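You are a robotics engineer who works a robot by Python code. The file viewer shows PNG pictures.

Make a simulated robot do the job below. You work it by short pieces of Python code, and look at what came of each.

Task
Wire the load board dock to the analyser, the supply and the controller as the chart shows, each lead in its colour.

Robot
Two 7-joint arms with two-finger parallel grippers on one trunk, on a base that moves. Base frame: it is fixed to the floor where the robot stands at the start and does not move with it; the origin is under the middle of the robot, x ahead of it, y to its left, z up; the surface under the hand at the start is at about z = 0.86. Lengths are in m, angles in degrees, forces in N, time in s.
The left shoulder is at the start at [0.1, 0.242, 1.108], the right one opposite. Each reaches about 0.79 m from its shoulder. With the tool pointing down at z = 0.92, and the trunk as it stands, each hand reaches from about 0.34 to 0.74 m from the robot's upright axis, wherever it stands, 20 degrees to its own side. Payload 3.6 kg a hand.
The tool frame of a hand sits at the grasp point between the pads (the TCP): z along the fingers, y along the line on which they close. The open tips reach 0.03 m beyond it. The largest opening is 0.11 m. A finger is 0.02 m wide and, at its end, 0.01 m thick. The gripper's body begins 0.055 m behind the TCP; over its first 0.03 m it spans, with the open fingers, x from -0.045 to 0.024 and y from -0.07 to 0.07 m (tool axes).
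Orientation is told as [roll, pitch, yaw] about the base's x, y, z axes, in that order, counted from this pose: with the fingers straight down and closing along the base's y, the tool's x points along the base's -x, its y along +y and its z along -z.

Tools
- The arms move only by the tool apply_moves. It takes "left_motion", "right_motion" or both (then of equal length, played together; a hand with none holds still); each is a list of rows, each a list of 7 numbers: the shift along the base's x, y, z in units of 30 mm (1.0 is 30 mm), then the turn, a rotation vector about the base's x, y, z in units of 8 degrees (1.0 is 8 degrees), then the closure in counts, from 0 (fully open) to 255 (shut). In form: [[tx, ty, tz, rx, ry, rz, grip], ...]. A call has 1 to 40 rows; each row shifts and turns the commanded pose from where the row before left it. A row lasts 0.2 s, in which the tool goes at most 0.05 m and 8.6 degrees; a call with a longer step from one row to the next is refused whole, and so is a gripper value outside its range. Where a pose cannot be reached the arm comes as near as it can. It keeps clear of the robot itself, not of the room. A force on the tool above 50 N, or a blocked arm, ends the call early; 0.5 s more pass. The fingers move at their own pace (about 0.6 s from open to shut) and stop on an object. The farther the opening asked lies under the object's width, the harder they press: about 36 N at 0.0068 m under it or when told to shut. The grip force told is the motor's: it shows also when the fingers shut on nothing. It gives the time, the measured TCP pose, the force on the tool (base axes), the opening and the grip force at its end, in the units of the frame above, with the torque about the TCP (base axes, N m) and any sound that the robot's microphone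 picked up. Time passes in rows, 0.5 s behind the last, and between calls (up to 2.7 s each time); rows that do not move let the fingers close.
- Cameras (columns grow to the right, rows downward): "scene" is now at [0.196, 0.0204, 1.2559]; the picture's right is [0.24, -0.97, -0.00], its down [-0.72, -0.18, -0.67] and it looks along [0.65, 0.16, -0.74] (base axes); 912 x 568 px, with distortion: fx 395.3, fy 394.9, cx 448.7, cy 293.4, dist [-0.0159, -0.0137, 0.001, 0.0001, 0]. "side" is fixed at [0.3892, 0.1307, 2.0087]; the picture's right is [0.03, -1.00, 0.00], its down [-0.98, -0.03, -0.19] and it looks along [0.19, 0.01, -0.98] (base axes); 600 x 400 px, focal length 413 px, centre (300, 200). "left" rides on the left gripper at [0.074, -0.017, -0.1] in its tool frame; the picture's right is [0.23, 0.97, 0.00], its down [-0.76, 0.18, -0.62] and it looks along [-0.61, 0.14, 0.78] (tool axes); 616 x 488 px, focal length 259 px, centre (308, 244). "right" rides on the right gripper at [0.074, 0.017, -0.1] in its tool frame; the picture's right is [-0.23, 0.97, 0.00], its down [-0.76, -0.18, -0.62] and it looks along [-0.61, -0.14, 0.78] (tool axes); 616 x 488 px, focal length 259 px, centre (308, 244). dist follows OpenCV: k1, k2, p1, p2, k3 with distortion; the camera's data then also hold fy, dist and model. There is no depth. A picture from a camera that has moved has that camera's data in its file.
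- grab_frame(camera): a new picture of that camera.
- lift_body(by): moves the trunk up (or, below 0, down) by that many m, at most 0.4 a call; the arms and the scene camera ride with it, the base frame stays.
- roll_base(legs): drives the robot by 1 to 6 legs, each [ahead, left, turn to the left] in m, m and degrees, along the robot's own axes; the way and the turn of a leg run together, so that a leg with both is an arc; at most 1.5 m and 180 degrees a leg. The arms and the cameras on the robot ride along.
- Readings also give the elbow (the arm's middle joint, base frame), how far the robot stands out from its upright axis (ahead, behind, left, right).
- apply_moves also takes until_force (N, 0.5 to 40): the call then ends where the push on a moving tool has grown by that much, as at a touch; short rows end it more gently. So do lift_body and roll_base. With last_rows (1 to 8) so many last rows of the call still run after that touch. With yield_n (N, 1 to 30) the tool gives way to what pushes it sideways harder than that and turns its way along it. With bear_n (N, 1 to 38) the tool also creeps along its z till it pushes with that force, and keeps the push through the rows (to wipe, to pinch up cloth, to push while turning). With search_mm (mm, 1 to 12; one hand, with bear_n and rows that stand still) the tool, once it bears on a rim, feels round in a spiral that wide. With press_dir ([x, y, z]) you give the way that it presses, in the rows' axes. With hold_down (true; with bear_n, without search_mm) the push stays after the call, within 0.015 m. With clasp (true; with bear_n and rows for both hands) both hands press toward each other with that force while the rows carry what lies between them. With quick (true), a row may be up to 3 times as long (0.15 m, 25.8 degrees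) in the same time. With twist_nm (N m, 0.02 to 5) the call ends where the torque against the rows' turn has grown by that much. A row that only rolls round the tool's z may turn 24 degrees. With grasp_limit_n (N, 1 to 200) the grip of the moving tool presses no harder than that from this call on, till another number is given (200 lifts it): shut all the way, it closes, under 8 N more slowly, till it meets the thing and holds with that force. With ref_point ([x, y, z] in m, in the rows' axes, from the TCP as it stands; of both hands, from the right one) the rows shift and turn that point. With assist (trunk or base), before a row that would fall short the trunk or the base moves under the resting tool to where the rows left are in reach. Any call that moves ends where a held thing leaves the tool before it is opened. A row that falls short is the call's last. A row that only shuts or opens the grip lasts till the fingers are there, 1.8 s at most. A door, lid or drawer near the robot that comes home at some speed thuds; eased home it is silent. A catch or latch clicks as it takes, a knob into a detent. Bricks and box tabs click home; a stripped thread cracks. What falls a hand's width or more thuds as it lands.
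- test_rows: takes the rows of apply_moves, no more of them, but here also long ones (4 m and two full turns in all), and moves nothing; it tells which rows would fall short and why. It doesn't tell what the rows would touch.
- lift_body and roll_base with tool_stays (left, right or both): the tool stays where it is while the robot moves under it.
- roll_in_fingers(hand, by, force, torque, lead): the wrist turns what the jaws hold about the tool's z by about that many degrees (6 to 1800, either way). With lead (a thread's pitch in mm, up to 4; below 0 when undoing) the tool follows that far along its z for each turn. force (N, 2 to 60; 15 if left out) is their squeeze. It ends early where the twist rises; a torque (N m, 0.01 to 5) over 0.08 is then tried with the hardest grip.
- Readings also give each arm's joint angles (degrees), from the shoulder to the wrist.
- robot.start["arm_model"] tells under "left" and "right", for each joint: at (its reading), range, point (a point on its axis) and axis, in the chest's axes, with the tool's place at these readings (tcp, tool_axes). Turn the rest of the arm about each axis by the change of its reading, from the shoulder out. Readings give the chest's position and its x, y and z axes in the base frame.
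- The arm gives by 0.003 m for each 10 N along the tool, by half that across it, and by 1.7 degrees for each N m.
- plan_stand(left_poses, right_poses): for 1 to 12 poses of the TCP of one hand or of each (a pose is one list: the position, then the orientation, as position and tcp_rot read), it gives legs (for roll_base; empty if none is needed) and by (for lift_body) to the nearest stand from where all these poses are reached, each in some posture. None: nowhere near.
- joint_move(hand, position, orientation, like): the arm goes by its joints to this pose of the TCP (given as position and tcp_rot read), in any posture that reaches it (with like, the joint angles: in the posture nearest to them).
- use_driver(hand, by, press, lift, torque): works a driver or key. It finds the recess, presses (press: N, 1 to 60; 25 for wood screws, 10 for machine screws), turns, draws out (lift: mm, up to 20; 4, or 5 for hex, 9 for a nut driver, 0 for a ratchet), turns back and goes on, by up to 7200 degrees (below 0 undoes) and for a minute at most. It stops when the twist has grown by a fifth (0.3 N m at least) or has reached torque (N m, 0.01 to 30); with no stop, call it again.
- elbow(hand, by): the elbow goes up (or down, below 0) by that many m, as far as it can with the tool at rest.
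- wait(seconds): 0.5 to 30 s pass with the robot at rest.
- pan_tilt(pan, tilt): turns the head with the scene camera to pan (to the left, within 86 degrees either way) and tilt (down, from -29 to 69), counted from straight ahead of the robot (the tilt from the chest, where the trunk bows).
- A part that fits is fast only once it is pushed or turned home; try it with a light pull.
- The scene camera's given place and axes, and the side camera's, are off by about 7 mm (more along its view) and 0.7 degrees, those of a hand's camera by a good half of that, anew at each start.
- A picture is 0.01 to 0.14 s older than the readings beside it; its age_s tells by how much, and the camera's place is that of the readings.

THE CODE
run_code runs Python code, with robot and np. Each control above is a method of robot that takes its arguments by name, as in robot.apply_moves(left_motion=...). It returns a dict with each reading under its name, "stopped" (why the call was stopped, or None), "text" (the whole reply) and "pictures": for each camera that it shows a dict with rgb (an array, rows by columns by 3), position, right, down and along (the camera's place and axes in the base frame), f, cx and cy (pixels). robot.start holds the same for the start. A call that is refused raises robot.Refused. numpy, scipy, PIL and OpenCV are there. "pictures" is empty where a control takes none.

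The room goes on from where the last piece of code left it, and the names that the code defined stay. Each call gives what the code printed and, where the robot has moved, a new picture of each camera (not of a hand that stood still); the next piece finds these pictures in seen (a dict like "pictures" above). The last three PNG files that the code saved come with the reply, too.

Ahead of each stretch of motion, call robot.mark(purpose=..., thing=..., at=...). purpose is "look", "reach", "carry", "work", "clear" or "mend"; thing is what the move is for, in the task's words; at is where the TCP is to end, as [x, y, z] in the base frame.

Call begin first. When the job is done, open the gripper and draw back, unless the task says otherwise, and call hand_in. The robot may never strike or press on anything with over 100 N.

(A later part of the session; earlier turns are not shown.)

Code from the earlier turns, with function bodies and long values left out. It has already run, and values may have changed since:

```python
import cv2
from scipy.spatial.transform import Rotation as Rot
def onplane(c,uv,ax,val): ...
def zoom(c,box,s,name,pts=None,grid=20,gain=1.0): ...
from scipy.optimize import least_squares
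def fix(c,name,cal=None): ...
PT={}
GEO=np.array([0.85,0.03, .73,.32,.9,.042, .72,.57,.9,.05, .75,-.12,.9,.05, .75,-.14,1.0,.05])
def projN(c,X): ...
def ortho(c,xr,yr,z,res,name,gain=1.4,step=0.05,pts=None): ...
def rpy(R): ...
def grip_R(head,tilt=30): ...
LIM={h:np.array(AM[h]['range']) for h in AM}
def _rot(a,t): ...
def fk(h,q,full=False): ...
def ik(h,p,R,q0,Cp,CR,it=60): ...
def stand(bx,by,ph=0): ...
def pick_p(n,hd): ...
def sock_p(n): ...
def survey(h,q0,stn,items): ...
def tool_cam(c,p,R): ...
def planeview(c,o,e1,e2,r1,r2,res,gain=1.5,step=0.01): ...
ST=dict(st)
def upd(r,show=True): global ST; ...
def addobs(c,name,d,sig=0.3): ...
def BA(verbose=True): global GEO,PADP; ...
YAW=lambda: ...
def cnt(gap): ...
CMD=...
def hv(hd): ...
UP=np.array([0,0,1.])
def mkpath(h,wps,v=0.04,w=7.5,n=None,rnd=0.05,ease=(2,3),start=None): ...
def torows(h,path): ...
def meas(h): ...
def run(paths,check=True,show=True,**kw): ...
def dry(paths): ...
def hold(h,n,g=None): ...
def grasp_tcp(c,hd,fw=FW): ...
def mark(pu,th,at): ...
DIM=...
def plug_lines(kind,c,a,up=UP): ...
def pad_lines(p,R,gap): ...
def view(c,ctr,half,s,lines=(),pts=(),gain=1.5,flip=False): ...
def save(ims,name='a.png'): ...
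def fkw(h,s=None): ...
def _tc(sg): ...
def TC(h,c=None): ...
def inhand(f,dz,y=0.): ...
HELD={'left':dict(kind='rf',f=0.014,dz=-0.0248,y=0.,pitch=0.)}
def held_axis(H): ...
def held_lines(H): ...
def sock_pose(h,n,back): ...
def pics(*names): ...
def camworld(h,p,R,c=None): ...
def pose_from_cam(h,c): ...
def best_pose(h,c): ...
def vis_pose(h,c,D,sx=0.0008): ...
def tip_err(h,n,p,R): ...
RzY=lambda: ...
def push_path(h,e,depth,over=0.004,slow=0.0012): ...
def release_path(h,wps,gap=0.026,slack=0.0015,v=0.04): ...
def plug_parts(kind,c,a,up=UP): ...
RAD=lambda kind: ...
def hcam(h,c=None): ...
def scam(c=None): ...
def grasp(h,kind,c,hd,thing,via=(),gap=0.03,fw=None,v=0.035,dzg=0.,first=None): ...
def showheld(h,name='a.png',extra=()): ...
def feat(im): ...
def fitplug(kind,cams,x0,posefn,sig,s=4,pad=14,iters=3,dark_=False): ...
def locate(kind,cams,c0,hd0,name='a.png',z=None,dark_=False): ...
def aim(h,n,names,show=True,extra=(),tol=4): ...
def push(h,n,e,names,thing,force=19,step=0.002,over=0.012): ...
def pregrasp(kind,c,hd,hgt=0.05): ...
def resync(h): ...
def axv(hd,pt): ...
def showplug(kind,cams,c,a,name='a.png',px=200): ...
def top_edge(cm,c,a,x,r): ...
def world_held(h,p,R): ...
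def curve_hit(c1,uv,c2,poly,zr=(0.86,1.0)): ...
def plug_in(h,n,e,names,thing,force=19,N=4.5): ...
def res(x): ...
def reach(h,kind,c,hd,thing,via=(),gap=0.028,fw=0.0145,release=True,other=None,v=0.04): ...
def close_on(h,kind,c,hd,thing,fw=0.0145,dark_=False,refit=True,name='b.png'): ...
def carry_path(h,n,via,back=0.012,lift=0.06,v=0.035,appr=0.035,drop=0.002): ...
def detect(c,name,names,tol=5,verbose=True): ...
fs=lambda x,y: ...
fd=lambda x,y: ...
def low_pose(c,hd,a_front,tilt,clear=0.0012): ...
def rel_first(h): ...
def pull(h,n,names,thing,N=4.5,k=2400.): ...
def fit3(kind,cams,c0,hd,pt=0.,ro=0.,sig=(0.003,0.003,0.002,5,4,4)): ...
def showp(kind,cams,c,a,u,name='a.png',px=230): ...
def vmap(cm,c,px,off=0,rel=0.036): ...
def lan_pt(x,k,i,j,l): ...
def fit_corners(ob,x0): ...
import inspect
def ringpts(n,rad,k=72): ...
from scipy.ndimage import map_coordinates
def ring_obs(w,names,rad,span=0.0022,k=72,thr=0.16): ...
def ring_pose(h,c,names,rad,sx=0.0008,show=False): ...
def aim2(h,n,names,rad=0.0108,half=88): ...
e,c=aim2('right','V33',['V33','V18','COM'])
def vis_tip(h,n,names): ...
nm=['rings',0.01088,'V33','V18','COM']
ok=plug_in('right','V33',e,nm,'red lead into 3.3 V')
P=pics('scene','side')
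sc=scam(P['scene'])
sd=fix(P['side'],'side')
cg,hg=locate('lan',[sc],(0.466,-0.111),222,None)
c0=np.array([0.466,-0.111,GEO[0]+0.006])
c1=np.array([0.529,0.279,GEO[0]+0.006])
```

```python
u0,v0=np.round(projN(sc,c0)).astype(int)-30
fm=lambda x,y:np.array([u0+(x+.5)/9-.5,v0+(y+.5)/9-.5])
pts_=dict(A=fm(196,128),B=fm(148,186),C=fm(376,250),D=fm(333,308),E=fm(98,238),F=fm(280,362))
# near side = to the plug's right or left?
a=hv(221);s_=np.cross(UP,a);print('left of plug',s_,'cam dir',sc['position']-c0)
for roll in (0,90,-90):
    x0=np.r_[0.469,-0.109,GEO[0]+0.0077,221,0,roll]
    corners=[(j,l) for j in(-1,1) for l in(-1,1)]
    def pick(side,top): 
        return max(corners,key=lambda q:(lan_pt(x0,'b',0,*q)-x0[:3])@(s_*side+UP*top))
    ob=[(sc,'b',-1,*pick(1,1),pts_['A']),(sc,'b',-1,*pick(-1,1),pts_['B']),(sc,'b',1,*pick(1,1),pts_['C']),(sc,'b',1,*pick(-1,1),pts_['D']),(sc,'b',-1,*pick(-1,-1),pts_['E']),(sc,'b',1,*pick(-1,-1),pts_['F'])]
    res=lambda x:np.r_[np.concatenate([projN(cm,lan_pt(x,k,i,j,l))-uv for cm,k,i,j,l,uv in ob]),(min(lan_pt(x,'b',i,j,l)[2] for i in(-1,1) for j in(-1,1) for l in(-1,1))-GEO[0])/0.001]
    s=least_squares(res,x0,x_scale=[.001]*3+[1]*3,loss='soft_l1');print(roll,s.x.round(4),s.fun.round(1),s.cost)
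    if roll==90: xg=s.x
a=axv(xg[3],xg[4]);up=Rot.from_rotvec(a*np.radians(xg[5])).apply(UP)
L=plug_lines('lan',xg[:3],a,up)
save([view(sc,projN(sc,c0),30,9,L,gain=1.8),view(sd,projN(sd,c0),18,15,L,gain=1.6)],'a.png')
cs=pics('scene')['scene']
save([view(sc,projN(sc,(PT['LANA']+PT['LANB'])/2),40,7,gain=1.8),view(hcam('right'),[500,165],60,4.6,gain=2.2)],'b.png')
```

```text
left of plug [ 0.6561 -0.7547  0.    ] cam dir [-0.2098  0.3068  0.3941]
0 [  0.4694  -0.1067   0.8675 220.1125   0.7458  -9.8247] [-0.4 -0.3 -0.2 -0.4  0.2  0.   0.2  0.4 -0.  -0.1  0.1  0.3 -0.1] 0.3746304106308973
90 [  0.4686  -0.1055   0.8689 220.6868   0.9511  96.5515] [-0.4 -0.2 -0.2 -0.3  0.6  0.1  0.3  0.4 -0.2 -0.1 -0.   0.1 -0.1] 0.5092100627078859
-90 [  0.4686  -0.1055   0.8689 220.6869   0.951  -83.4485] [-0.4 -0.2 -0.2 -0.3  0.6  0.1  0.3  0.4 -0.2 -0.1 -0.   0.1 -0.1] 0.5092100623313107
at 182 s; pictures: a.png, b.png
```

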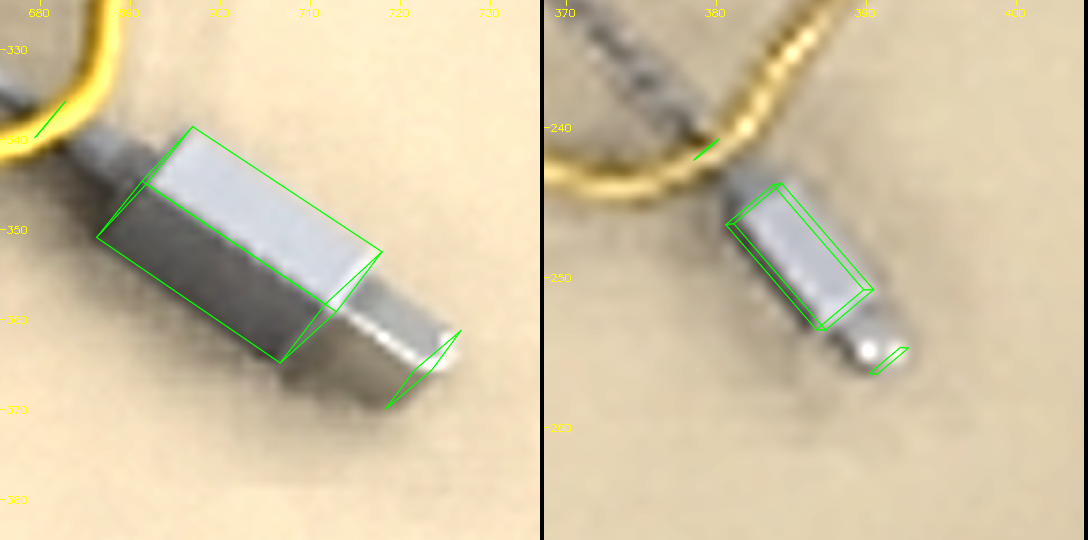

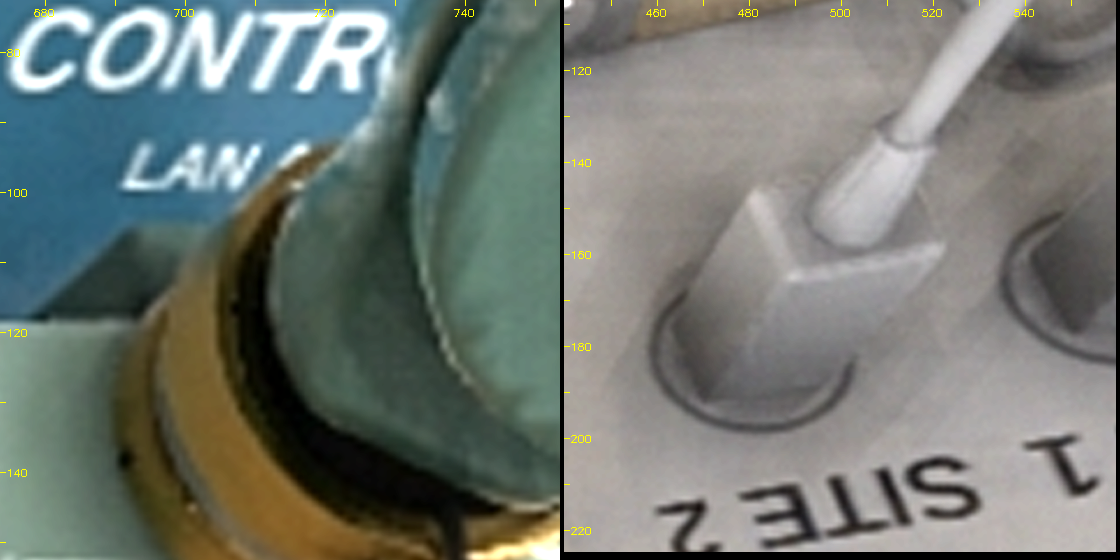

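```python
cg=xg[:3].copy();hg=xg[3]
def side_R(tilt=30,roll=90): return Rot.from_rotvec(hv(YAW())*np.radians(roll)).as_matrix()@grip_R(YAW(),tilt)
print(side_R().round(2))
g=grasp_tcp(cg,hg,0.0145);print(g)
sv=[x.copy() if hasattr(x,'copy') else x for x in CMD['right']]
p0,Ra,_=CMD['right'];up=p0-Ra[:,2]*0.045
def turnpath(hs,tilts,ps): return [(p,grip_R(h_,t_)) for h_,t_,p in zip(hs,tilts,ps)]
for name,hs,ts in [('ccw',[40,100,160,200,hg],[22,12,10,20,30]),('cw',[-20,-55,-90,-120,hg-360],[28,25,25,28,30])]:
    ps=[up+(g+UP*0.06-up)*f+UP*0.04*np.sin(np.pi*f) for f in (0.3,0.55,0.8,0.95,1)]
    wps=[(up,)]+turnpath(hs,ts,ps)+[(g,)]
    pth=mkpath('right',wps,w=8.2);print(name,len(pth),dry({'right':pth}))
print(LIM['right'].T, ST.keys())
```

```text
[[-0.88  0.    0.47]
 [ 0.47 -0.    0.88]
 [ 0.    1.    0.  ]]
[ 0.4796 -0.096   0.892 ]
ccw 33 every row is in reach
cw 23 right hand would fall short: row 14, 15, 16, 17, 18, 19, 20, 21, 23 (row 14: joint 3, 7 at its end (1 is at the shoulder); short by 0.011 m and 7.0 degrees; another posture of the arm reaches the last pose; with assist the robot looks for a place from which the rows are in reach)
[[ -66.  -23. -147.    2. -164. -164. -172.]
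 [ 170.  147.  147.  144.  164.  164.  172.]] dict_keys(['stopped', 'text', 'clock', 'left_position', 'left_tcp_rot', 'left_force', 'left_wrist_torque', 'left_finger_gap', 'left_grip_force', 'left_joint angles', 'left_elbow', 'right_position', 'right_tcp_rot', 'right_force', 'right_wrist_torque', 'right_finger_gap', 'right_grip_force', 'right_joint angles', 'right_elbow', 'trunk travel left (down, up)', 'robot x, y, heading', 'stands out', 'chest position', 'chest axes', 'head pan, tilt', 'pictures', 'arm_model', "left joints allow a turn about the tool's z of", 'stopped in row 7 (left hand)', 'stopped in row 12 (left hand)', 'heard', 'left_mean force', 'right_mean force', "right joints allow a turn about the tool's z of", 'stopped in row 15 (right hand)', 'stopped in row 16 (right hand)', 'stopped in row 13 (right hand)'])
at 182 s; pictures: scene, side
```

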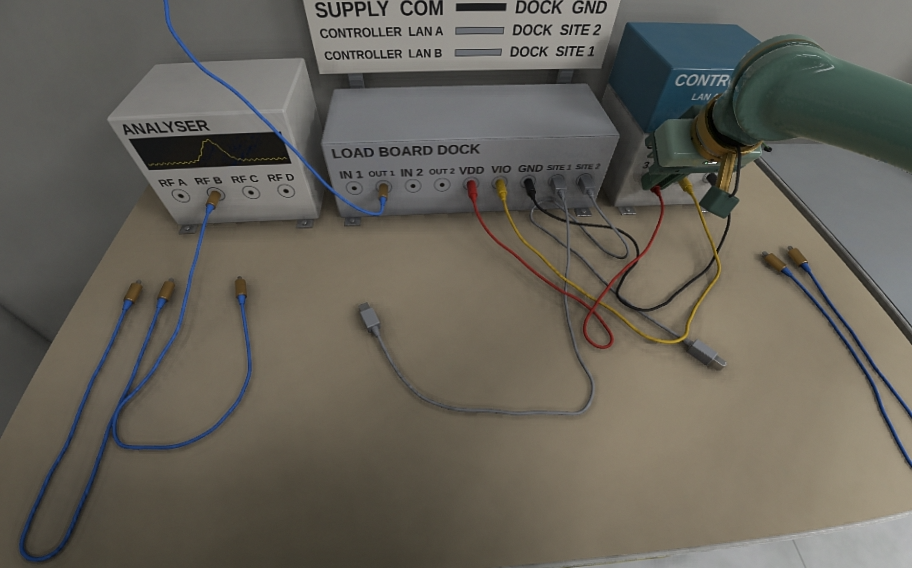

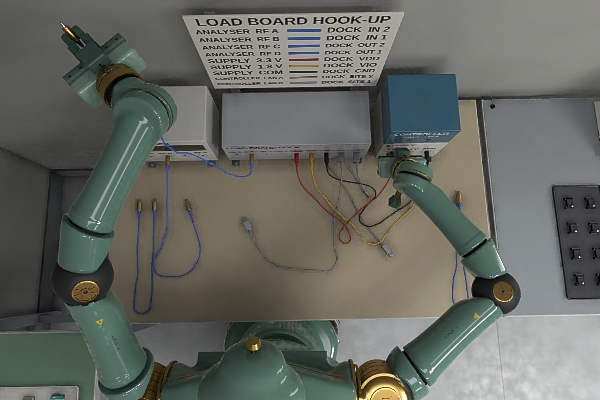

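```python
def ray(c,uv):
    X=onplane(c,uv,2,0.9);d=X-c['position'];return np.array(c['position']),d/np.linalg.norm(d)
def tri(obs):
    A=np.zeros((3,3));b=np.zeros(3)
    for c,uv in obs:
        o,d=ray(c,uv);M=np.eye(3)-np.outer(d,d);A+=M;b+=M@o
    return np.linalg.solve(A,b)
zoom(sc,(540,220,740,380),4,'a.png',gain=1.4);zoom(sd,(310,170,420,270),7,'b.png',grid=10,gain=1.3)
H=dict(kind='lan',f=0.0145,dz=-0.0238,y=0.,pitch=0.)
def side_pose(H,n,back,roll=90):
    R=side_R(30-H['pitch'],roll);d=DIM['lan'];tip=inhand(H['f'],H['dz'],H['y'])+held_axis(H)*(d['L']/2+d['pl'])
    return PT[n]-hv(YAW())*back-R@tip,R
pA,RA=side_pose(H,'LANA',0.012);print(pA)
ps=[up+(g+UP*0.06-up)*f+UP*0.04*np.sin(np.pi*f) for f in (0.3,0.55,0.8,0.95,1)]
go=[(up,)]+turnpath([40,100,160,200,hg],[22,12,10,20,30],ps)+[(g,)]
back=[(g+UP*0.06,)]+turnpath([190,130,70],[15,10,15],[np.array(x) for x in[(0.49,-0.105,0.99),(0.52,-0.12,1.02),(0.55,-0.135,1.03)]])+[((0.59,-0.15,1.03),Rot.from_rotvec(hv(25)*np.radians(40)).as_matrix()@grip_R(25,25)),(pA-hv(YAW())*0.04,RA),(pA,RA),(pA+hv(YAW())*0.03,RA)]
pth=mkpath('right',go+back,w=18,v=0.08);print(len(pth),dry({'right':pth}))
Cp=np.array(ST['chest position']);CRr=np.array(ST['chest axes']).T
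q=np.array(ST['right_joint angles'])
for p_,R_,_ in pth:
    q,er,mg,el=ik('right',p_,R_,q,Cp,CRr);print(p_.round(3),q.round(0),'%.3f'%er,el.round(2))
```

```text
[ 0.6827 -0.1662  1.013 ]
33 every row is in reach
[ 0.688 -0.117  0.963] [104.  59. -88.  97.  96. -83.  65.] 0.000 [ 0.36 -0.29  1.12]
[ 0.666 -0.116  0.984] [101.  61. -80. 101. 102. -89.  58.] 0.000 [ 0.34 -0.3   1.11]
[ 0.639 -0.113  0.995] [ 98.  64. -73. 102. 113. -94.  40.] 0.000 [ 0.33 -0.3   1.11]
[ 0.615 -0.111  1.002] [  96.   65.  -69.  101.  124. -101.   24.] 0.000 [ 0.33 -0.31  1.1 ]
[ 0.6   -0.109  1.003] [  96.   64.  -68.  100.  131. -108.   10.] 0.000 [ 0.33 -0.3   1.1 ]
[ 0.586 -0.108  1.003] [  99.   63.  -71.   99.  138. -114.   -4.] 0.000 [ 0.34 -0.3   1.11]
[ 0.572 -0.106  1.001] [ 104.   63.  -78.   99.  143. -119.  -18.] 0.000 [ 0.34 -0.3   1.12]
[ 0.557 -0.104  0.997] [ 109.   63.  -84.  101.  146. -119.  -33.] 0.000 [ 0.34 -0.3   1.13]
[ 0.542 -0.103  0.991] [ 112.   63.  -90.  103.  148. -120.  -49.] 0.000 [ 0.34 -0.3   1.14]
[ 0.527 -0.101  0.984] [ 115.   63.  -94.  106.  148. -120.  -64.] 0.000 [ 0.33 -0.3   1.14]
[ 0.513 -0.1    0.976] [ 118.   62. -100.  108.  150. -122.  -79.] 0.000 [ 0.34 -0.3   1.15]
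[ 0.5   -0.098  0.967] [ 121.   60. -106.  109.  152. -123.  -93.] 0.000 [ 0.34 -0.29  1.16]
[ 0.488 -0.097  0.958] [ 124.   56. -113.  110.  154. -125. -106.] 0.000 [ 0.36 -0.28  1.17]
[ 0.481 -0.096  0.952] [ 127.   50. -121.  110.  156. -128. -117.] 0.000 [ 0.38 -0.25  1.19]
[ 0.48  -0.096  0.934] [ 124.   50. -119.  111.  153. -128. -117.] 0.000 [ 0.38 -0.25  1.18]
[ 0.484 -0.1    0.967] [ 129.   54. -117.  111.  156. -127. -110.] 0.000 [ 0.36 -0.27  1.19]
[ 0.491 -0.105  0.986] [ 128.   61. -110.  111.  155. -125.  -98.] 0.000 [ 0.33 -0.29  1.18]
[ 0.498 -0.109  0.997] [ 127.   63. -107.  110.  156. -124.  -84.] 0.000 [ 0.32 -0.3   1.17]
[ 0.506 -0.113  1.006] [ 126.   65. -103.  108.  155. -123.  -69.] 0.000 [ 0.32 -0.31  1.17]
[ 0.516 -0.118  1.015] [ 124.   67.  -99.  107.  154. -122.  -53.] 0.000 [ 0.31 -0.31  1.16]
[ 0.525 -0.122  1.021] [ 121.   68.  -95.  106.  152. -121.  -38.] 0.000 [ 0.31 -0.31  1.15]
[ 0.533 -0.127  1.024] [ 117.   69.  -90.  105.  150. -119.  -24.] 0.000 [ 0.3  -0.32  1.15]
[ 0.542 -0.131  1.027] [ 114.   71.  -85.  105.  146. -116.   -9.] 0.000 [ 0.3  -0.32  1.14]
[ 0.551 -0.135  1.029] [ 110.   72.  -80.  105.  143. -113.    6.] 0.000 [ 0.29 -0.32  1.13]
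[ 0.562 -0.14   1.03 ] [ 103.   71.  -74.   98.  149. -112.   14.] 0.000 [ 0.3  -0.32  1.12]
[ 0.574 -0.144  1.03 ] [  92.   71.  -62.   92.  152. -111.   24.] 0.000 [ 0.3  -0.32  1.1 ]
[ 0.585 -0.148  1.029] [  76.   69.  -43.   89.  153. -110.   36.] 0.000 [ 0.3  -0.32  1.07]
[ 0.599 -0.153  1.027] [  57.   60.  -15.   85.  151. -114.   49.] 0.000 [ 0.3  -0.3   1.01]
[ 0.616 -0.159  1.022] [  48.   47.    5.   81.  148. -117.   58.] 0.000 [ 0.32 -0.27  0.96]
[ 0.633 -0.164  1.017] [  45.   36.   18.   79.  143. -115.   63.] 0.000 [ 0.32 -0.23  0.92]
[ 0.653 -0.167  1.013] [  46.   29.   24.   76.  137. -112.   65.] 0.000 [ 0.34 -0.2   0.9 ]
[ 0.693 -0.166  1.013] [  55.   27.   23.   64.  133. -115.   61.] 0.000 [ 0.37 -0.19  0.93]
[ 0.713 -0.165  1.013] [  60.   26.   23.   57.  130. -116.   58.] 0.000 [ 0.39 -0.18  0.94]
at 182 s; pictures: scene, side, a.png, b.png
```

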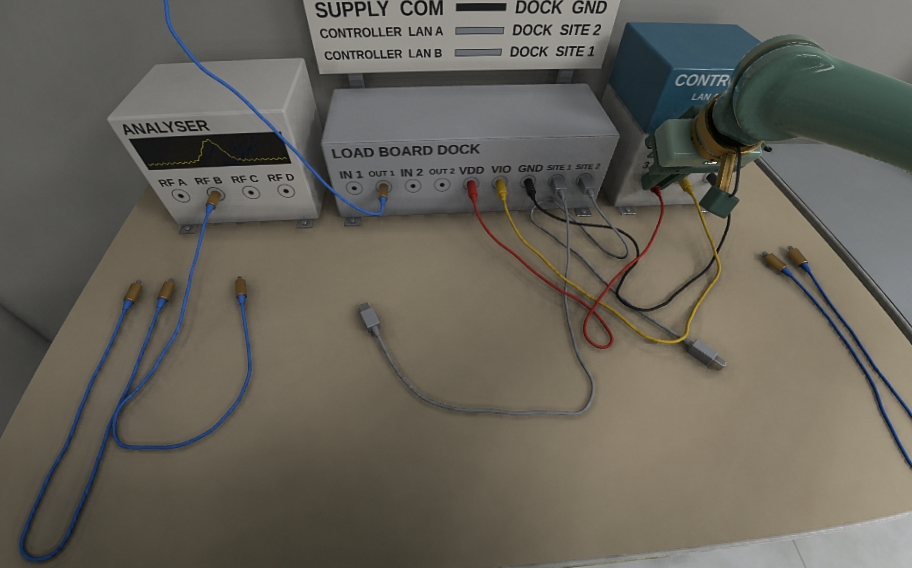

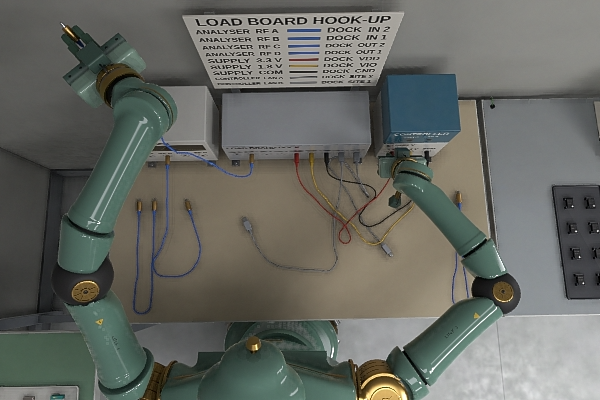

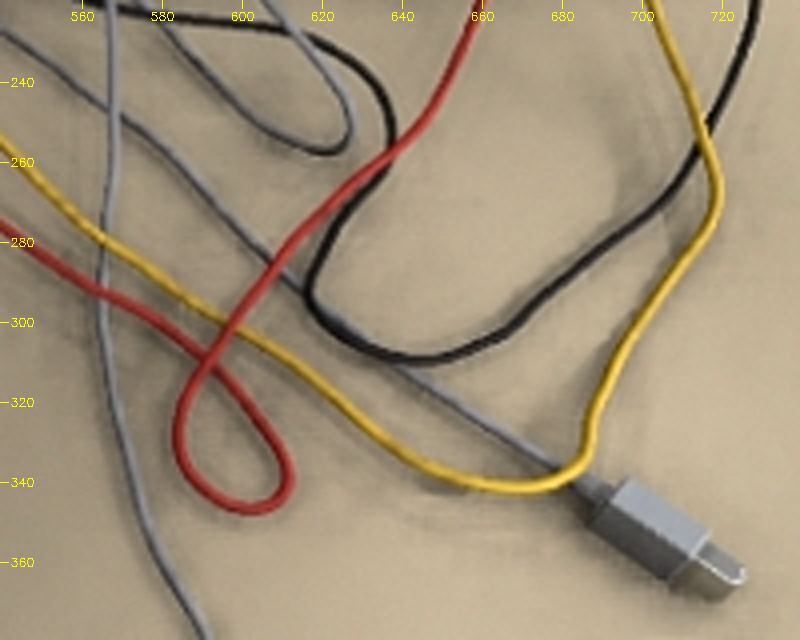

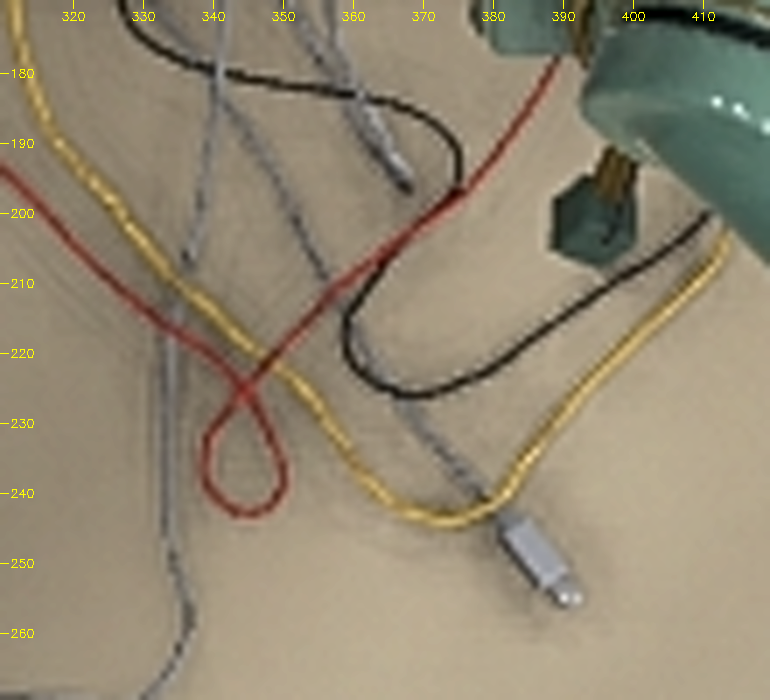

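```python
pA,RA=side_pose(H,'LANA',0.012,-90);print(pA,RA.round(2))
rollR=lambda hd,tl,ro:Rot.from_rotvec(hv(hd)*np.radians(ro)).as_matrix()@grip_R(hd,tl)
back=[(g+UP*0.06,)]+[(np.array(p_),rollR(*a_)) for p_,a_ in [((0.49,-0.10,0.99),(185,18,5)),((0.52,-0.10,1.02),(130,25,0)),((0.55,-0.105,1.03),(75,35,-25)),((0.59,-0.11,1.03),(30,35,-60))]]+[(pA-hv(YAW())*0.04,RA),(pA,RA),(pA+hv(YAW())*0.03,RA)]
pth=mkpath('right',go+back,w=18,v=0.08);print(len(pth),dry({'right':pth}))
q=np.array(ST['right_joint angles'])
for i,(p_,R_,_) in enumerate(pth):
    q,er,mg,el=ik('right',p_,R_,q,Cp,CRr)
    if i>12: print(p_.round(3),q.round(0),'%.3f'%er,el.round(2))
print(tri([(sc,(592,310)),(sd,(344.5,225.5))]),tri([(sc,(602,347)),(sd,(345,243))]),tri([(sc,(670,342)),(sd,(373,244))]),tri([(sc,(637,258)),(sd,(375,197))]))
```

```text
[ 0.6808 -0.1186  1.013 ] [[-0.85  0.    0.53]
 [-0.53 -0.   -0.85]
 [ 0.   -1.    0.  ]]
32 right hand would fall short: row 19, 20, 21 (row 19: joint 5 at its end (1 is at the shoulder); short by 0.004 m and 4.0 degrees; another posture of the arm reaches the last pose; with assist the robot looks for a place from which the rows are in reach)
[ 0.482 -0.096  0.953] [ 127.   50. -120.  110.  156. -128. -116.] 0.000 [ 0.37 -0.26  1.19]
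[ 0.48  -0.096  0.926] [ 122.   50. -118.  111.  152. -128. -117.] 0.000 [ 0.38 -0.26  1.17]
[ 0.483 -0.097  0.964] [ 129.   52. -120.  110.  157. -127. -109.] 0.000 [ 0.37 -0.26  1.19]
[ 0.489 -0.099  0.982] [ 130.   56. -116.  110.  158. -126.  -95.] 0.000 [ 0.35 -0.28  1.19]
[ 0.496 -0.1    0.995] [ 130.   58. -113.  107.  160. -125.  -83.] 0.000 [ 0.34 -0.29  1.19]
[ 0.505 -0.1    1.005] [ 128.   60. -110.  103.  164. -125.  -70.] 0.001 [ 0.34 -0.29  1.18]
[ 0.515 -0.1    1.014] [ 123.   63. -102.  100.  164. -123.  -57.] 0.010 [ 0.33 -0.3   1.16]
[ 0.524 -0.101  1.02 ] [ 113.   68.  -88.  101.  160. -118.  -46.] 0.000 [ 0.31 -0.31  1.14]
[ 0.533 -0.102  1.024] [ 102.   74.  -74.  108.  148. -104.  -41.] 0.000 [ 0.28 -0.33  1.12]
[ 0.542 -0.104  1.027] [ 94.  81. -67. 115. 135. -86. -36.] 0.000 [ 0.25 -0.34  1.11]
[ 0.551 -0.105  1.029] [ 89.  86. -64. 124. 117. -69. -24.] 0.000 [ 0.22 -0.35  1.11]
[ 0.563 -0.107  1.03 ] [ 87.  85. -62. 133.  90. -71.   2.] 0.000 [ 0.23 -0.35  1.11]
[ 0.576 -0.108  1.03 ] [ 84.  78. -63. 139.  71. -89.  28.] 0.000 [ 0.26 -0.34  1.09]
[ 0.588 -0.11   1.029] [  82.   68.  -68.  139.   61. -115.   50.] 0.000 [ 0.31 -0.31  1.07]
[ 0.608 -0.114  1.024] [  88.   57.  -80.  131.   66. -144.   69.] 0.000 [ 0.36 -0.28  1.07]
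[ 0.628 -0.118  1.017] [ 127.   36. -134.  118.   94. -150.  108.] 0.000 [ 0.42 -0.2   1.2 ]
[ 0.652 -0.12   1.013] [ 126.   24. -142.  106.  104. -152.  113.] 0.000 [ 0.44 -0.14  1.21]
[ 0.691 -0.118  1.013] [ 118.   27. -131.   96.   92. -150.   99.] 0.000 [ 0.45 -0.16  1.17]
[ 0.711 -0.117  1.013] [ 112.   29. -122.   90.   83. -149.   91.] 0.000 [ 0.45 -0.16  1.14]
Traceback (most recent call last):
  File "code89", line 2, in ray
    X=onplane(c,uv,2,0.9);d=X-c['position'];return np.array(c['position']),d/np.linalg.norm(d)
  File "code2", line 18, in onplane
    o,v=ray(c,uv); return o+v*(val-o[ax])/v[ax]
        ~~~^^^^^^
  File "code89", line 2, in ray
    X=onplane(c,uv,2,0.9);d=X-c['position'];return np.array(c['position']),d/np.linalg.norm(d)
  File "code2", line 18, in onplane
    o,v=ray(c,uv); return o+v*(val-o[ax])/v[ax]
        ~~~^^^^^^
RecursionError: maximum recursion depth exceeded
at 182 s; pictures: scene, side
```

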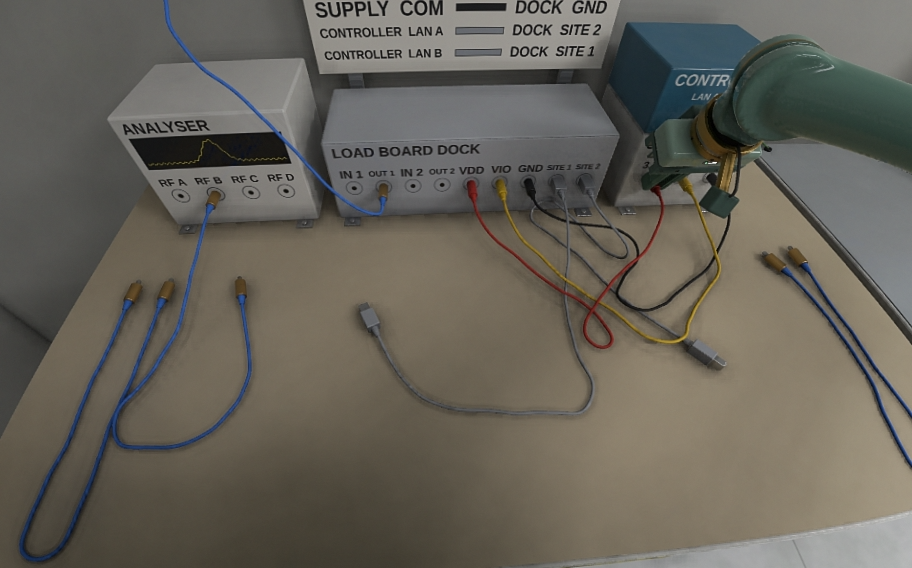

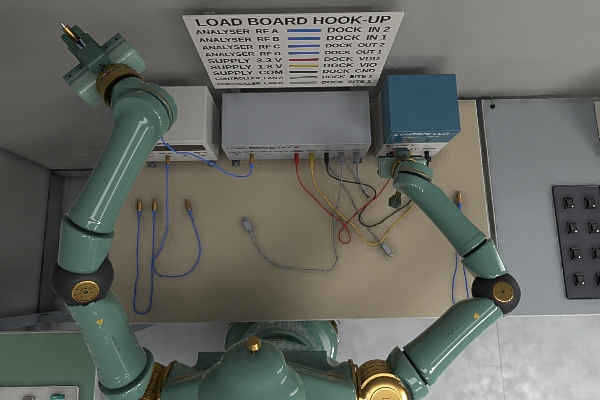

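```python
import linecache,ast,types
def _scan():
    G=globals();defs={}
    keys=sorted([k for k in linecache.cache if k.startswith('code') and k[4:].isdigit()],key=lambda k:int(k[4:]))
    for k in keys:
        src=''.join(linecache.cache[k][2])
        try: tr=ast.parse(src)
        except Exception: continue
        for nd in tr.body:
            if isinstance(nd,ast.FunctionDef): defs.setdefault(nd.name,[]).append((k,ast.get_source_segment(src,nd)))
    return defs
_defs=_scan()
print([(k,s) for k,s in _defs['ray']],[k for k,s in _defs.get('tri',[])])
exec(_defs['ray'][-2][1],globals())
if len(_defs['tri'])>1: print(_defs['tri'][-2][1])
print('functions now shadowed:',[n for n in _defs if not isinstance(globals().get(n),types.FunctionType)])
import dis
def _gl(co):
    s={i.argval for i in dis.get_instructions(co) if i.opname=='LOAD_GLOBAL'}
    for k in co.co_consts:
        if isinstance(k,types.CodeType): s|=_gl(k)
    return s
_used={}
for n in _defs:
    f_=globals().get(n)
    if isinstance(f_,types.FunctionType):
        for v_ in _gl(f_.__code__):
            if v_ in globals() and not isinstance(globals()[v_],(types.FunctionType,types.ModuleType,type)): _used.setdefault(v_,[]).append(n)
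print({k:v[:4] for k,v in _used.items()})
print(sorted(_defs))
```

```text
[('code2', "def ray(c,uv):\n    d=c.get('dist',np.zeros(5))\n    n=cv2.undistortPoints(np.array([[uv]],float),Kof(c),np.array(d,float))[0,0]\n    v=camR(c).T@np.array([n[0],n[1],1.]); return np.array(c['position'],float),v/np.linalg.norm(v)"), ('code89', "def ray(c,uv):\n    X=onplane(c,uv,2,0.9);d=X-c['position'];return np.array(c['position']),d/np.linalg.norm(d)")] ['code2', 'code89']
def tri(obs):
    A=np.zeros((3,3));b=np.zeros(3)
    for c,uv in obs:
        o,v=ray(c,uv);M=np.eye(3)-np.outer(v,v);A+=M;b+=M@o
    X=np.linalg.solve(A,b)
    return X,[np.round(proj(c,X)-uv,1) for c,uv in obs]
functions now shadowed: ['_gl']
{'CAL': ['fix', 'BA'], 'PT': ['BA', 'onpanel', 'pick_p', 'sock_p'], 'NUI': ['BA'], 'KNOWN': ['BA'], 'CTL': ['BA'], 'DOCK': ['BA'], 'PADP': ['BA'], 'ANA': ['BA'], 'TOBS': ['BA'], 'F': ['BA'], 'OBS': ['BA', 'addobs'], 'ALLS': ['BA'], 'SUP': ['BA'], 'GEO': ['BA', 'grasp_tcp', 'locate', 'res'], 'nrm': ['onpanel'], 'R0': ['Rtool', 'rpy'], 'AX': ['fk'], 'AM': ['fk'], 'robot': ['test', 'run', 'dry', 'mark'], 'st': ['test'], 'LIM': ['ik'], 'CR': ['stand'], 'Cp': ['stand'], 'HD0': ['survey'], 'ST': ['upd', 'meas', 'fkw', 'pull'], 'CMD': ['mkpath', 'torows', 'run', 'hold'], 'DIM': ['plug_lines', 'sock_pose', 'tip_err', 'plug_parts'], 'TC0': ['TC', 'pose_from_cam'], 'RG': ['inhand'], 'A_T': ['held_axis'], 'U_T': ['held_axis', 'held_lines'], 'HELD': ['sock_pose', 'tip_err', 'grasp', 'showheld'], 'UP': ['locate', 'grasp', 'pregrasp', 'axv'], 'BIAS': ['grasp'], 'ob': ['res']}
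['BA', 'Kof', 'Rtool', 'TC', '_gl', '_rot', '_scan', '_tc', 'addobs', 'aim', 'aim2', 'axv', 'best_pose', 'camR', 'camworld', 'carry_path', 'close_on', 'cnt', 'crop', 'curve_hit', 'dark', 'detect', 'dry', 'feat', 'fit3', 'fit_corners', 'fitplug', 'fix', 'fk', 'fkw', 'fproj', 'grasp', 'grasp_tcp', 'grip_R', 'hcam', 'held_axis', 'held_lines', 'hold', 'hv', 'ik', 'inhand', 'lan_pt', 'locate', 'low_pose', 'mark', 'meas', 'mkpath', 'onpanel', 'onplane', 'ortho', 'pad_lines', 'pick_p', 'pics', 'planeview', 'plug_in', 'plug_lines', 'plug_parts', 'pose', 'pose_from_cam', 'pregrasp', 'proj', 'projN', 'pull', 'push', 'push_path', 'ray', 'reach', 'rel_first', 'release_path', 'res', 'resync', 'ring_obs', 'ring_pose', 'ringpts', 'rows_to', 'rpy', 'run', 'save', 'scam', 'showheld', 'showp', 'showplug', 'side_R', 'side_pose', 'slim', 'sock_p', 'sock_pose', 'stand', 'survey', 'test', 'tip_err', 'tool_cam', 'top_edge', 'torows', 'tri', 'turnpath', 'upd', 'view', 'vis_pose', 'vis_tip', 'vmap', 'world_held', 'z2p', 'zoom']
at 182 s; pictures: none, as the robot has not moved
```

```python
print(tri([(sc,(592,310)),(sd,(344.5,225.5))]),tri([(sc,(602,347)),(sd,(345,243))]),tri([(sc,(670,342)),(sd,(373,244))]),tri([(sc,(637,258)),(sd,(375,197))]))
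def lanA_back(g,pA,RA): return [(g+UP*0.06,)]+[(np.array(p_),rollR(*a_)) for p_,a_ in [((0.49,-0.10,0.985),(185,12,0)),((0.52,-0.10,1.015),(130,10,-8)),((0.55,-0.105,1.03),(75,22,-32)),((0.59,-0.11,1.03),(30,30,-62))]]+[(pA-hv(YAW())*0.04,RA),(pA,RA)]
pth=mkpath('right',go+lanA_back(g,pA,RA)+[(pA+hv(YAW())*0.03,RA)],w=16,v=0.08);print(len(pth),dry({'right':pth}))
q=np.array(ST['right_joint angles'])
for i,(p_,R_,_) in enumerate(pth):
    q,er,mg,el=ik('right',p_,R_,q,Cp,CRr)
    if i>14: print(p_.round(3),q.round(0),'%.3f'%er,el.round(2))
```

```text
[0.53   0.0071 0.8693] [0.4823 0.0051 0.8617] [ 0.4803 -0.0706  0.8726] [ 0.6127 -0.0773  0.871 ]
35 every row is in reach
[ 0.48  -0.096  0.947] [ 127.   49. -121.  111.  155. -128. -118.] 0.000 [ 0.38 -0.25  1.19]
[ 0.48  -0.096  0.944] [ 126.   49. -120.  111.  155. -128. -118.] 0.000 [ 0.38 -0.25  1.19]
[ 0.483 -0.097  0.964] [ 128.   54. -117.  111.  155. -126. -109.] 0.000 [ 0.36 -0.27  1.18]
[ 0.488 -0.099  0.976] [ 126.   60. -110.  112.  153. -124.  -98.] 0.000 [ 0.34 -0.29  1.17]
[ 0.494 -0.1    0.987] [ 123.   64. -103.  113.  151. -122.  -87.] 0.000 [ 0.32 -0.3   1.16]
[ 0.501 -0.1    0.996] [ 121.   66.  -98.  112.  151. -120.  -76.] 0.000 [ 0.32 -0.31  1.15]
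[ 0.51  -0.1    1.005] [ 118.   68.  -93.  112.  149. -117.  -63.] 0.000 [ 0.31 -0.31  1.15]
[ 0.518 -0.1    1.012] [ 114.   70.  -87.  112.  146. -114.  -51.] 0.000 [ 0.3  -0.32  1.14]
[ 0.526 -0.101  1.018] [ 108.   73.  -79.  115.  139. -107.  -42.] 0.000 [ 0.29 -0.33  1.13]
[ 0.534 -0.102  1.022] [102.  78. -73. 120. 129. -97. -33.] 0.000 [ 0.27 -0.34  1.12]
[ 0.543 -0.104  1.026] [ 97.  81. -68. 125. 117. -87. -22.] 0.000 [ 0.25 -0.34  1.11]
[ 0.551 -0.105  1.028] [ 93.  83. -65. 131. 103. -81.  -6.] 0.000 [ 0.24 -0.34  1.11]
[ 0.564 -0.107  1.03 ] [ 90.  79. -65. 136.  85. -89.  16.] 0.000 [ 0.26 -0.34  1.1 ]
[ 0.576 -0.108  1.03 ] [  88.   72.  -67.  139.   73. -106.   38.] 0.000 [ 0.29 -0.33  1.09]
[ 0.589 -0.11   1.029] [  89.   64.  -76.  138.   67. -127.   59.] 0.000 [ 0.33 -0.3   1.08]
[ 0.609 -0.114  1.024] [ 109.   54. -105.  129.   78. -147.   85.] 0.000 [ 0.38 -0.27  1.13]
[ 0.629 -0.118  1.017] [ 128.   34. -136.  117.   97. -150.  109.] 0.000 [ 0.42 -0.19  1.21]
[ 0.653 -0.12   1.013] [ 126.   24. -141.  106.  104. -152.  113.] 0.000 [ 0.44 -0.14  1.21]
[ 0.691 -0.118  1.013] [ 118.   27. -131.   96.   91. -150.   99.] 0.000 [ 0.45 -0.16  1.17]
[ 0.711 -0.117  1.013] [ 112.   29. -122.   90.   83. -149.   91.] 0.000 [ 0.45 -0.16  1.14]
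at 182 s; pictures: scene, side
```

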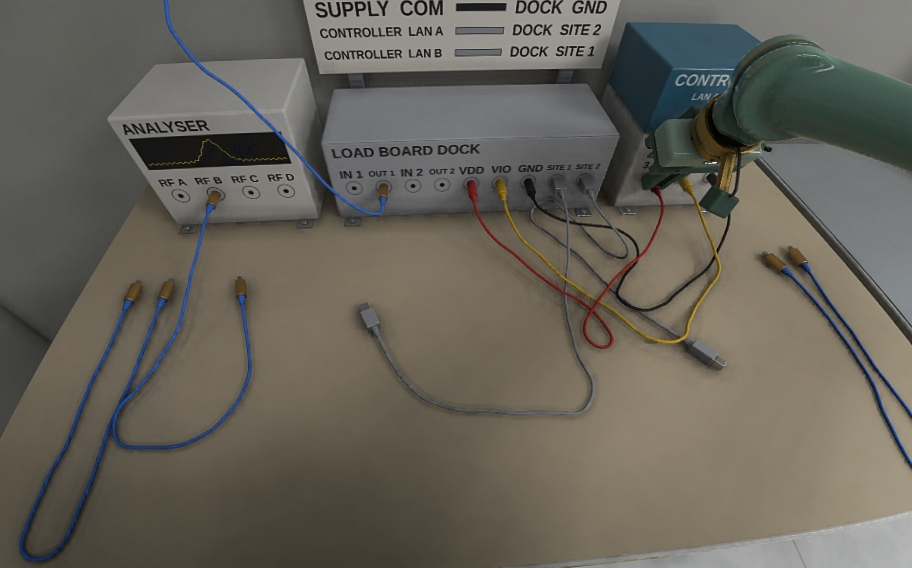

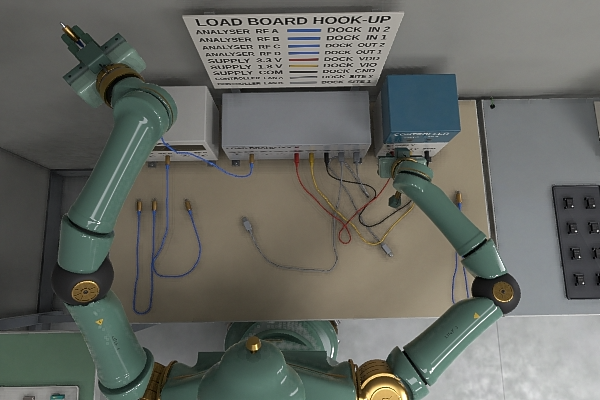

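```python
first,upw=rel_first('right');up=upw[0]
g=grasp_tcp(cg,hg,0.0145);Rg_=grip_R(hg)
ps=[up+(g+UP*0.05-up)*f+UP*0.04*np.sin(np.pi*f) for f in (0.3,0.55,0.8,0.95,1)]
wps=[(up,)]+[(p_,R_,cnt(0.029)) for p_,R_ in turnpath([40,100,160,200,hg],[22,12,10,20,30],ps)]+[(g+UP*0.003,)]
pth=first+mkpath('right',wps,w=8.3,start=first[-1],rnd=0.03,ease=(1,4));print(len(pth))
mark('reach','grey SITE 2 lead, controller end',g)
r=run({'right':pth})
if r:
    resync('right');cm=hcam('right')
    a=axv(xg[3],xg[4]);upv=Rot.from_rotvec(a*np.radians(xg[5])).apply(UP)
    save([view(cm,projN(cm,cg),45,6,plug_lines('lan',cg,a,upv),gain=1.8),view(cm,projN(cm,cg),45,6,gain=1.8)])
```

```text
35
t 190.1 stopped: None
  > right joints allow a turn about the tool's z of: [310.0, -80.0]
  right [0.4807, -0.0958, 0.8951] [0.1, -30.9, -139.3] F [-0.3, 0.3, 0.3] T [-0.01, 0.01, -0.04] gap 0.0288 gf 0.0 q [ 110   50 -110  109  148 -132 -113]
  meas-cmd right [1.1 0.2 0.1] [-0.65  0.63  0.06]
at 190 s; pictures: scene, right, side, a.png
```

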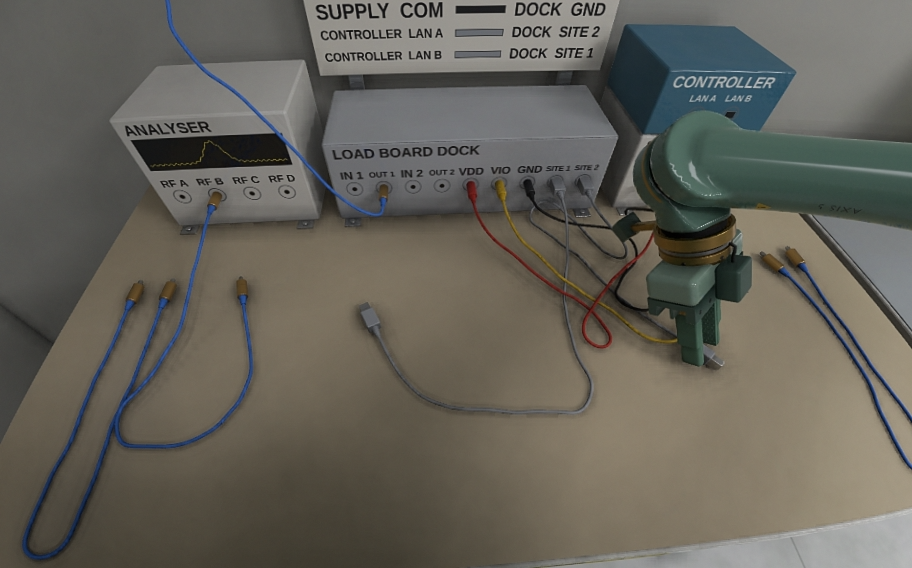

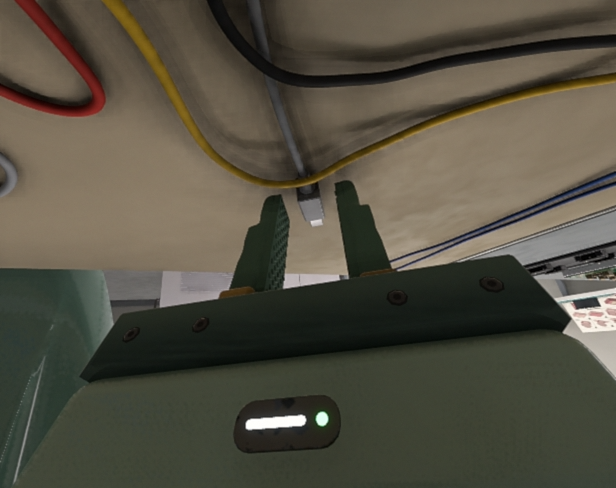

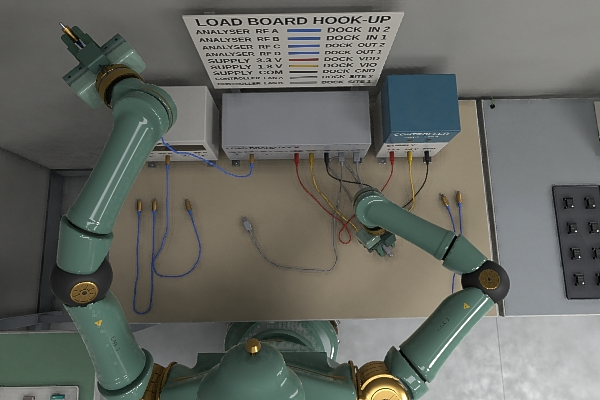

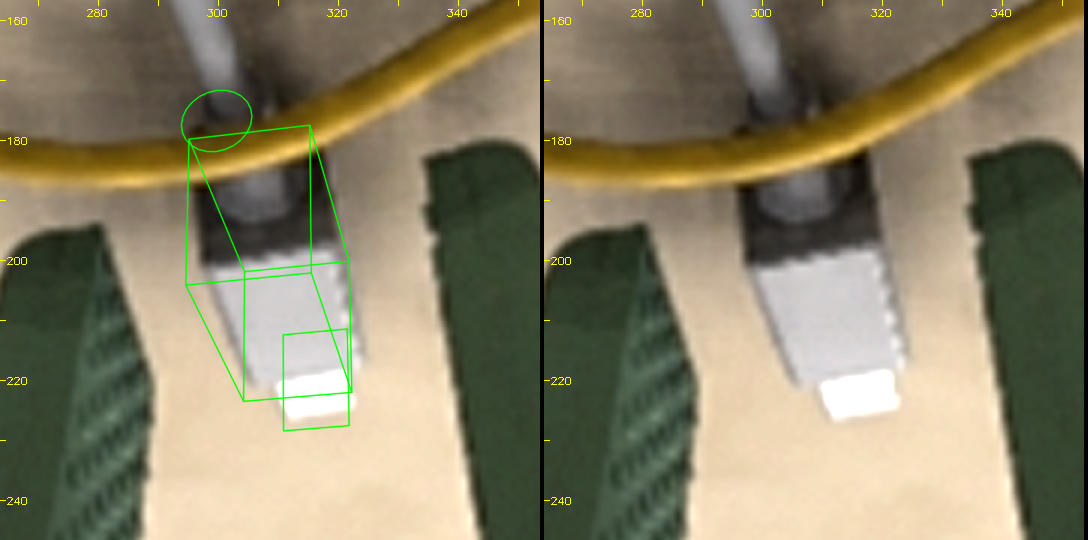

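```python
def mapper(cm,ctr_,half,s,off=0):
    x0_,y0_=int(round(ctr_[0]))-half,int(round(ctr_[1]))-half
    return lambda x,y:np.array([x0_+(x-off+.5)/s-.5,y0_+(y+.5)/s-.5])
m=mapper(cm,projN(cm,cg),45,6,544)
x0=xg.copy();x0[5]=90;s_=np.cross(UP,hv(hg))
pick=lambda side,top:max(corners,key=lambda q:(lan_pt(x0,'b',0,*q)-x0[:3])@(s_*side+UP*top))
obh=[(cm,'b',-1,*pick(-1,1),m(748,266)),(cm,'b',-1,*pick(1,1),m(881,247)),(cm,'b',1,*pick(-1,1),m(798,389)),(cm,'b',1,*pick(1,1),m(911,368)),(cm,'b',-1,*pick(-1,-1),m(734,131))]
obs_=[(sc,'b',-1,*pick(1,1),pts_['A']),(sc,'b',-1,*pick(-1,1),pts_['B']),(sc,'b',1,*pick(1,1),pts_['C']),(sc,'b',1,*pick(-1,1),pts_['D']),(sc,'b',-1,*pick(-1,-1),pts_['E']),(sc,'b',1,*pick(-1,-1),pts_['F'])]
def fitlan(ob_,x0):
    rs_=lambda x:np.r_[np.concatenate([projN(c_,lan_pt(x,k,i,j,l))-uv for c_,k,i,j,l,uv in ob_]),(min(lan_pt(x,'b',i,j,l)[2] for i in(-1,1) for j in(-1,1) for l in(-1,1))-GEO[0])/0.0005,x[4]/1.5]
    s=least_squares(rs_,x0,x_scale=[.001]*3+[1]*3,loss='soft_l1');print(s.x.round(4),s.fun.round(1));return s.x
xh=fitlan(obh,x0);xb=fitlan(obh+obs_,x0)
a=axv(xh[3],xh[4]);upv=Rot.from_rotvec(a*np.radians(xh[5])).apply(UP)
save([view(cm,projN(cm,cg),45,6,plug_lines('lan',xh[:3],a,upv),gain=1.8)])
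```

```text
[  0.4708  -0.1052   0.8682 219.1666   0.198   89.6993] [ 0.5  0.8 -0.4 -0.1  0.3  0.  -0.3  0.2 -0.1 -1.  -0.   0.1]
[  0.4693  -0.1062   0.8674 219.7018   0.3421  90.    ] [ 0.5  1.1 -0.8  0.3  0.6  0.  -0.3  0.3  0.1 -0.3 -0.4 -0.4  0.2 -1.1  0.3  0.3  0.4 -0.2 -0.6 -0.1 -0.8  0.4 -1.7  0.2]
at 190 s; pictures: a.png
```

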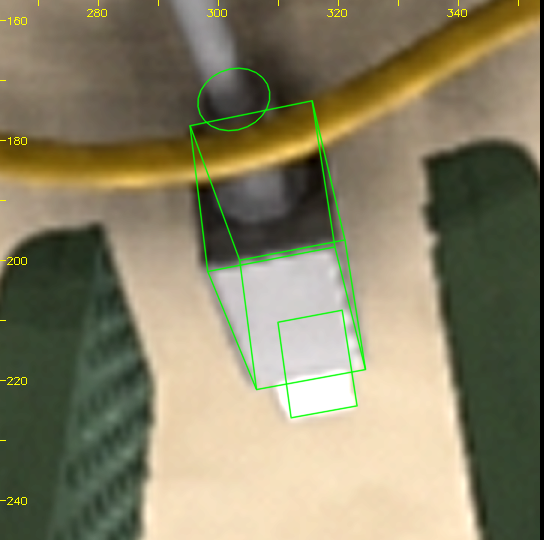

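```python
cg2=xh[:3].copy();hg2=219.5
def close_lan(h,c,hd,thing,upv=UP,fw=0.0145):
    g=grasp_tcp(c,hd,fw);R=grip_R(hd);mark('reach',thing,g)
    r=run({h:[(g,R,CMD[h][2]),(g,R,255),(g,R,255)]},show=False)
    p,Rm=best_pose(h,pics(h)[h]);p=(2*p+g)/3;d=Rot.from_euler('z',-hd,degrees=True).apply(np.array(c)-p)
    HELD[h]=dict(kind='lan',f=d[0],dz=d[2],y=0.,pitch=0.);print('held',(d*1000).round(1),'gap',r[h+'_finger_gap'],'F',r[h+'_force'],ST[h+'_tcp_rot'])
    return r
def side_lines(H): return plug_lines('lan',inhand(H['f'],H['dz'],H['y']),held_axis(H),np.array([0,1.,0]))
r=close_lan('right',cg2,hg2,'grey SITE 2 lead, controller end')
t=TC('right',pics('right')['right']);ctr=projN(t,inhand(0.014,-0.025))
save([view(t,ctr,36,7,side_lines(HELD['right']),gain=1.9),view(t,ctr,36,7,gain=1.9)])
```

```text
held [ 14.4   0.1 -24.1] gap 0.0118 F [0.6, -0.8, 0.4] [-0.1, -30.0, -140.4]
at 191 s; pictures: scene, right, side, a.png
```

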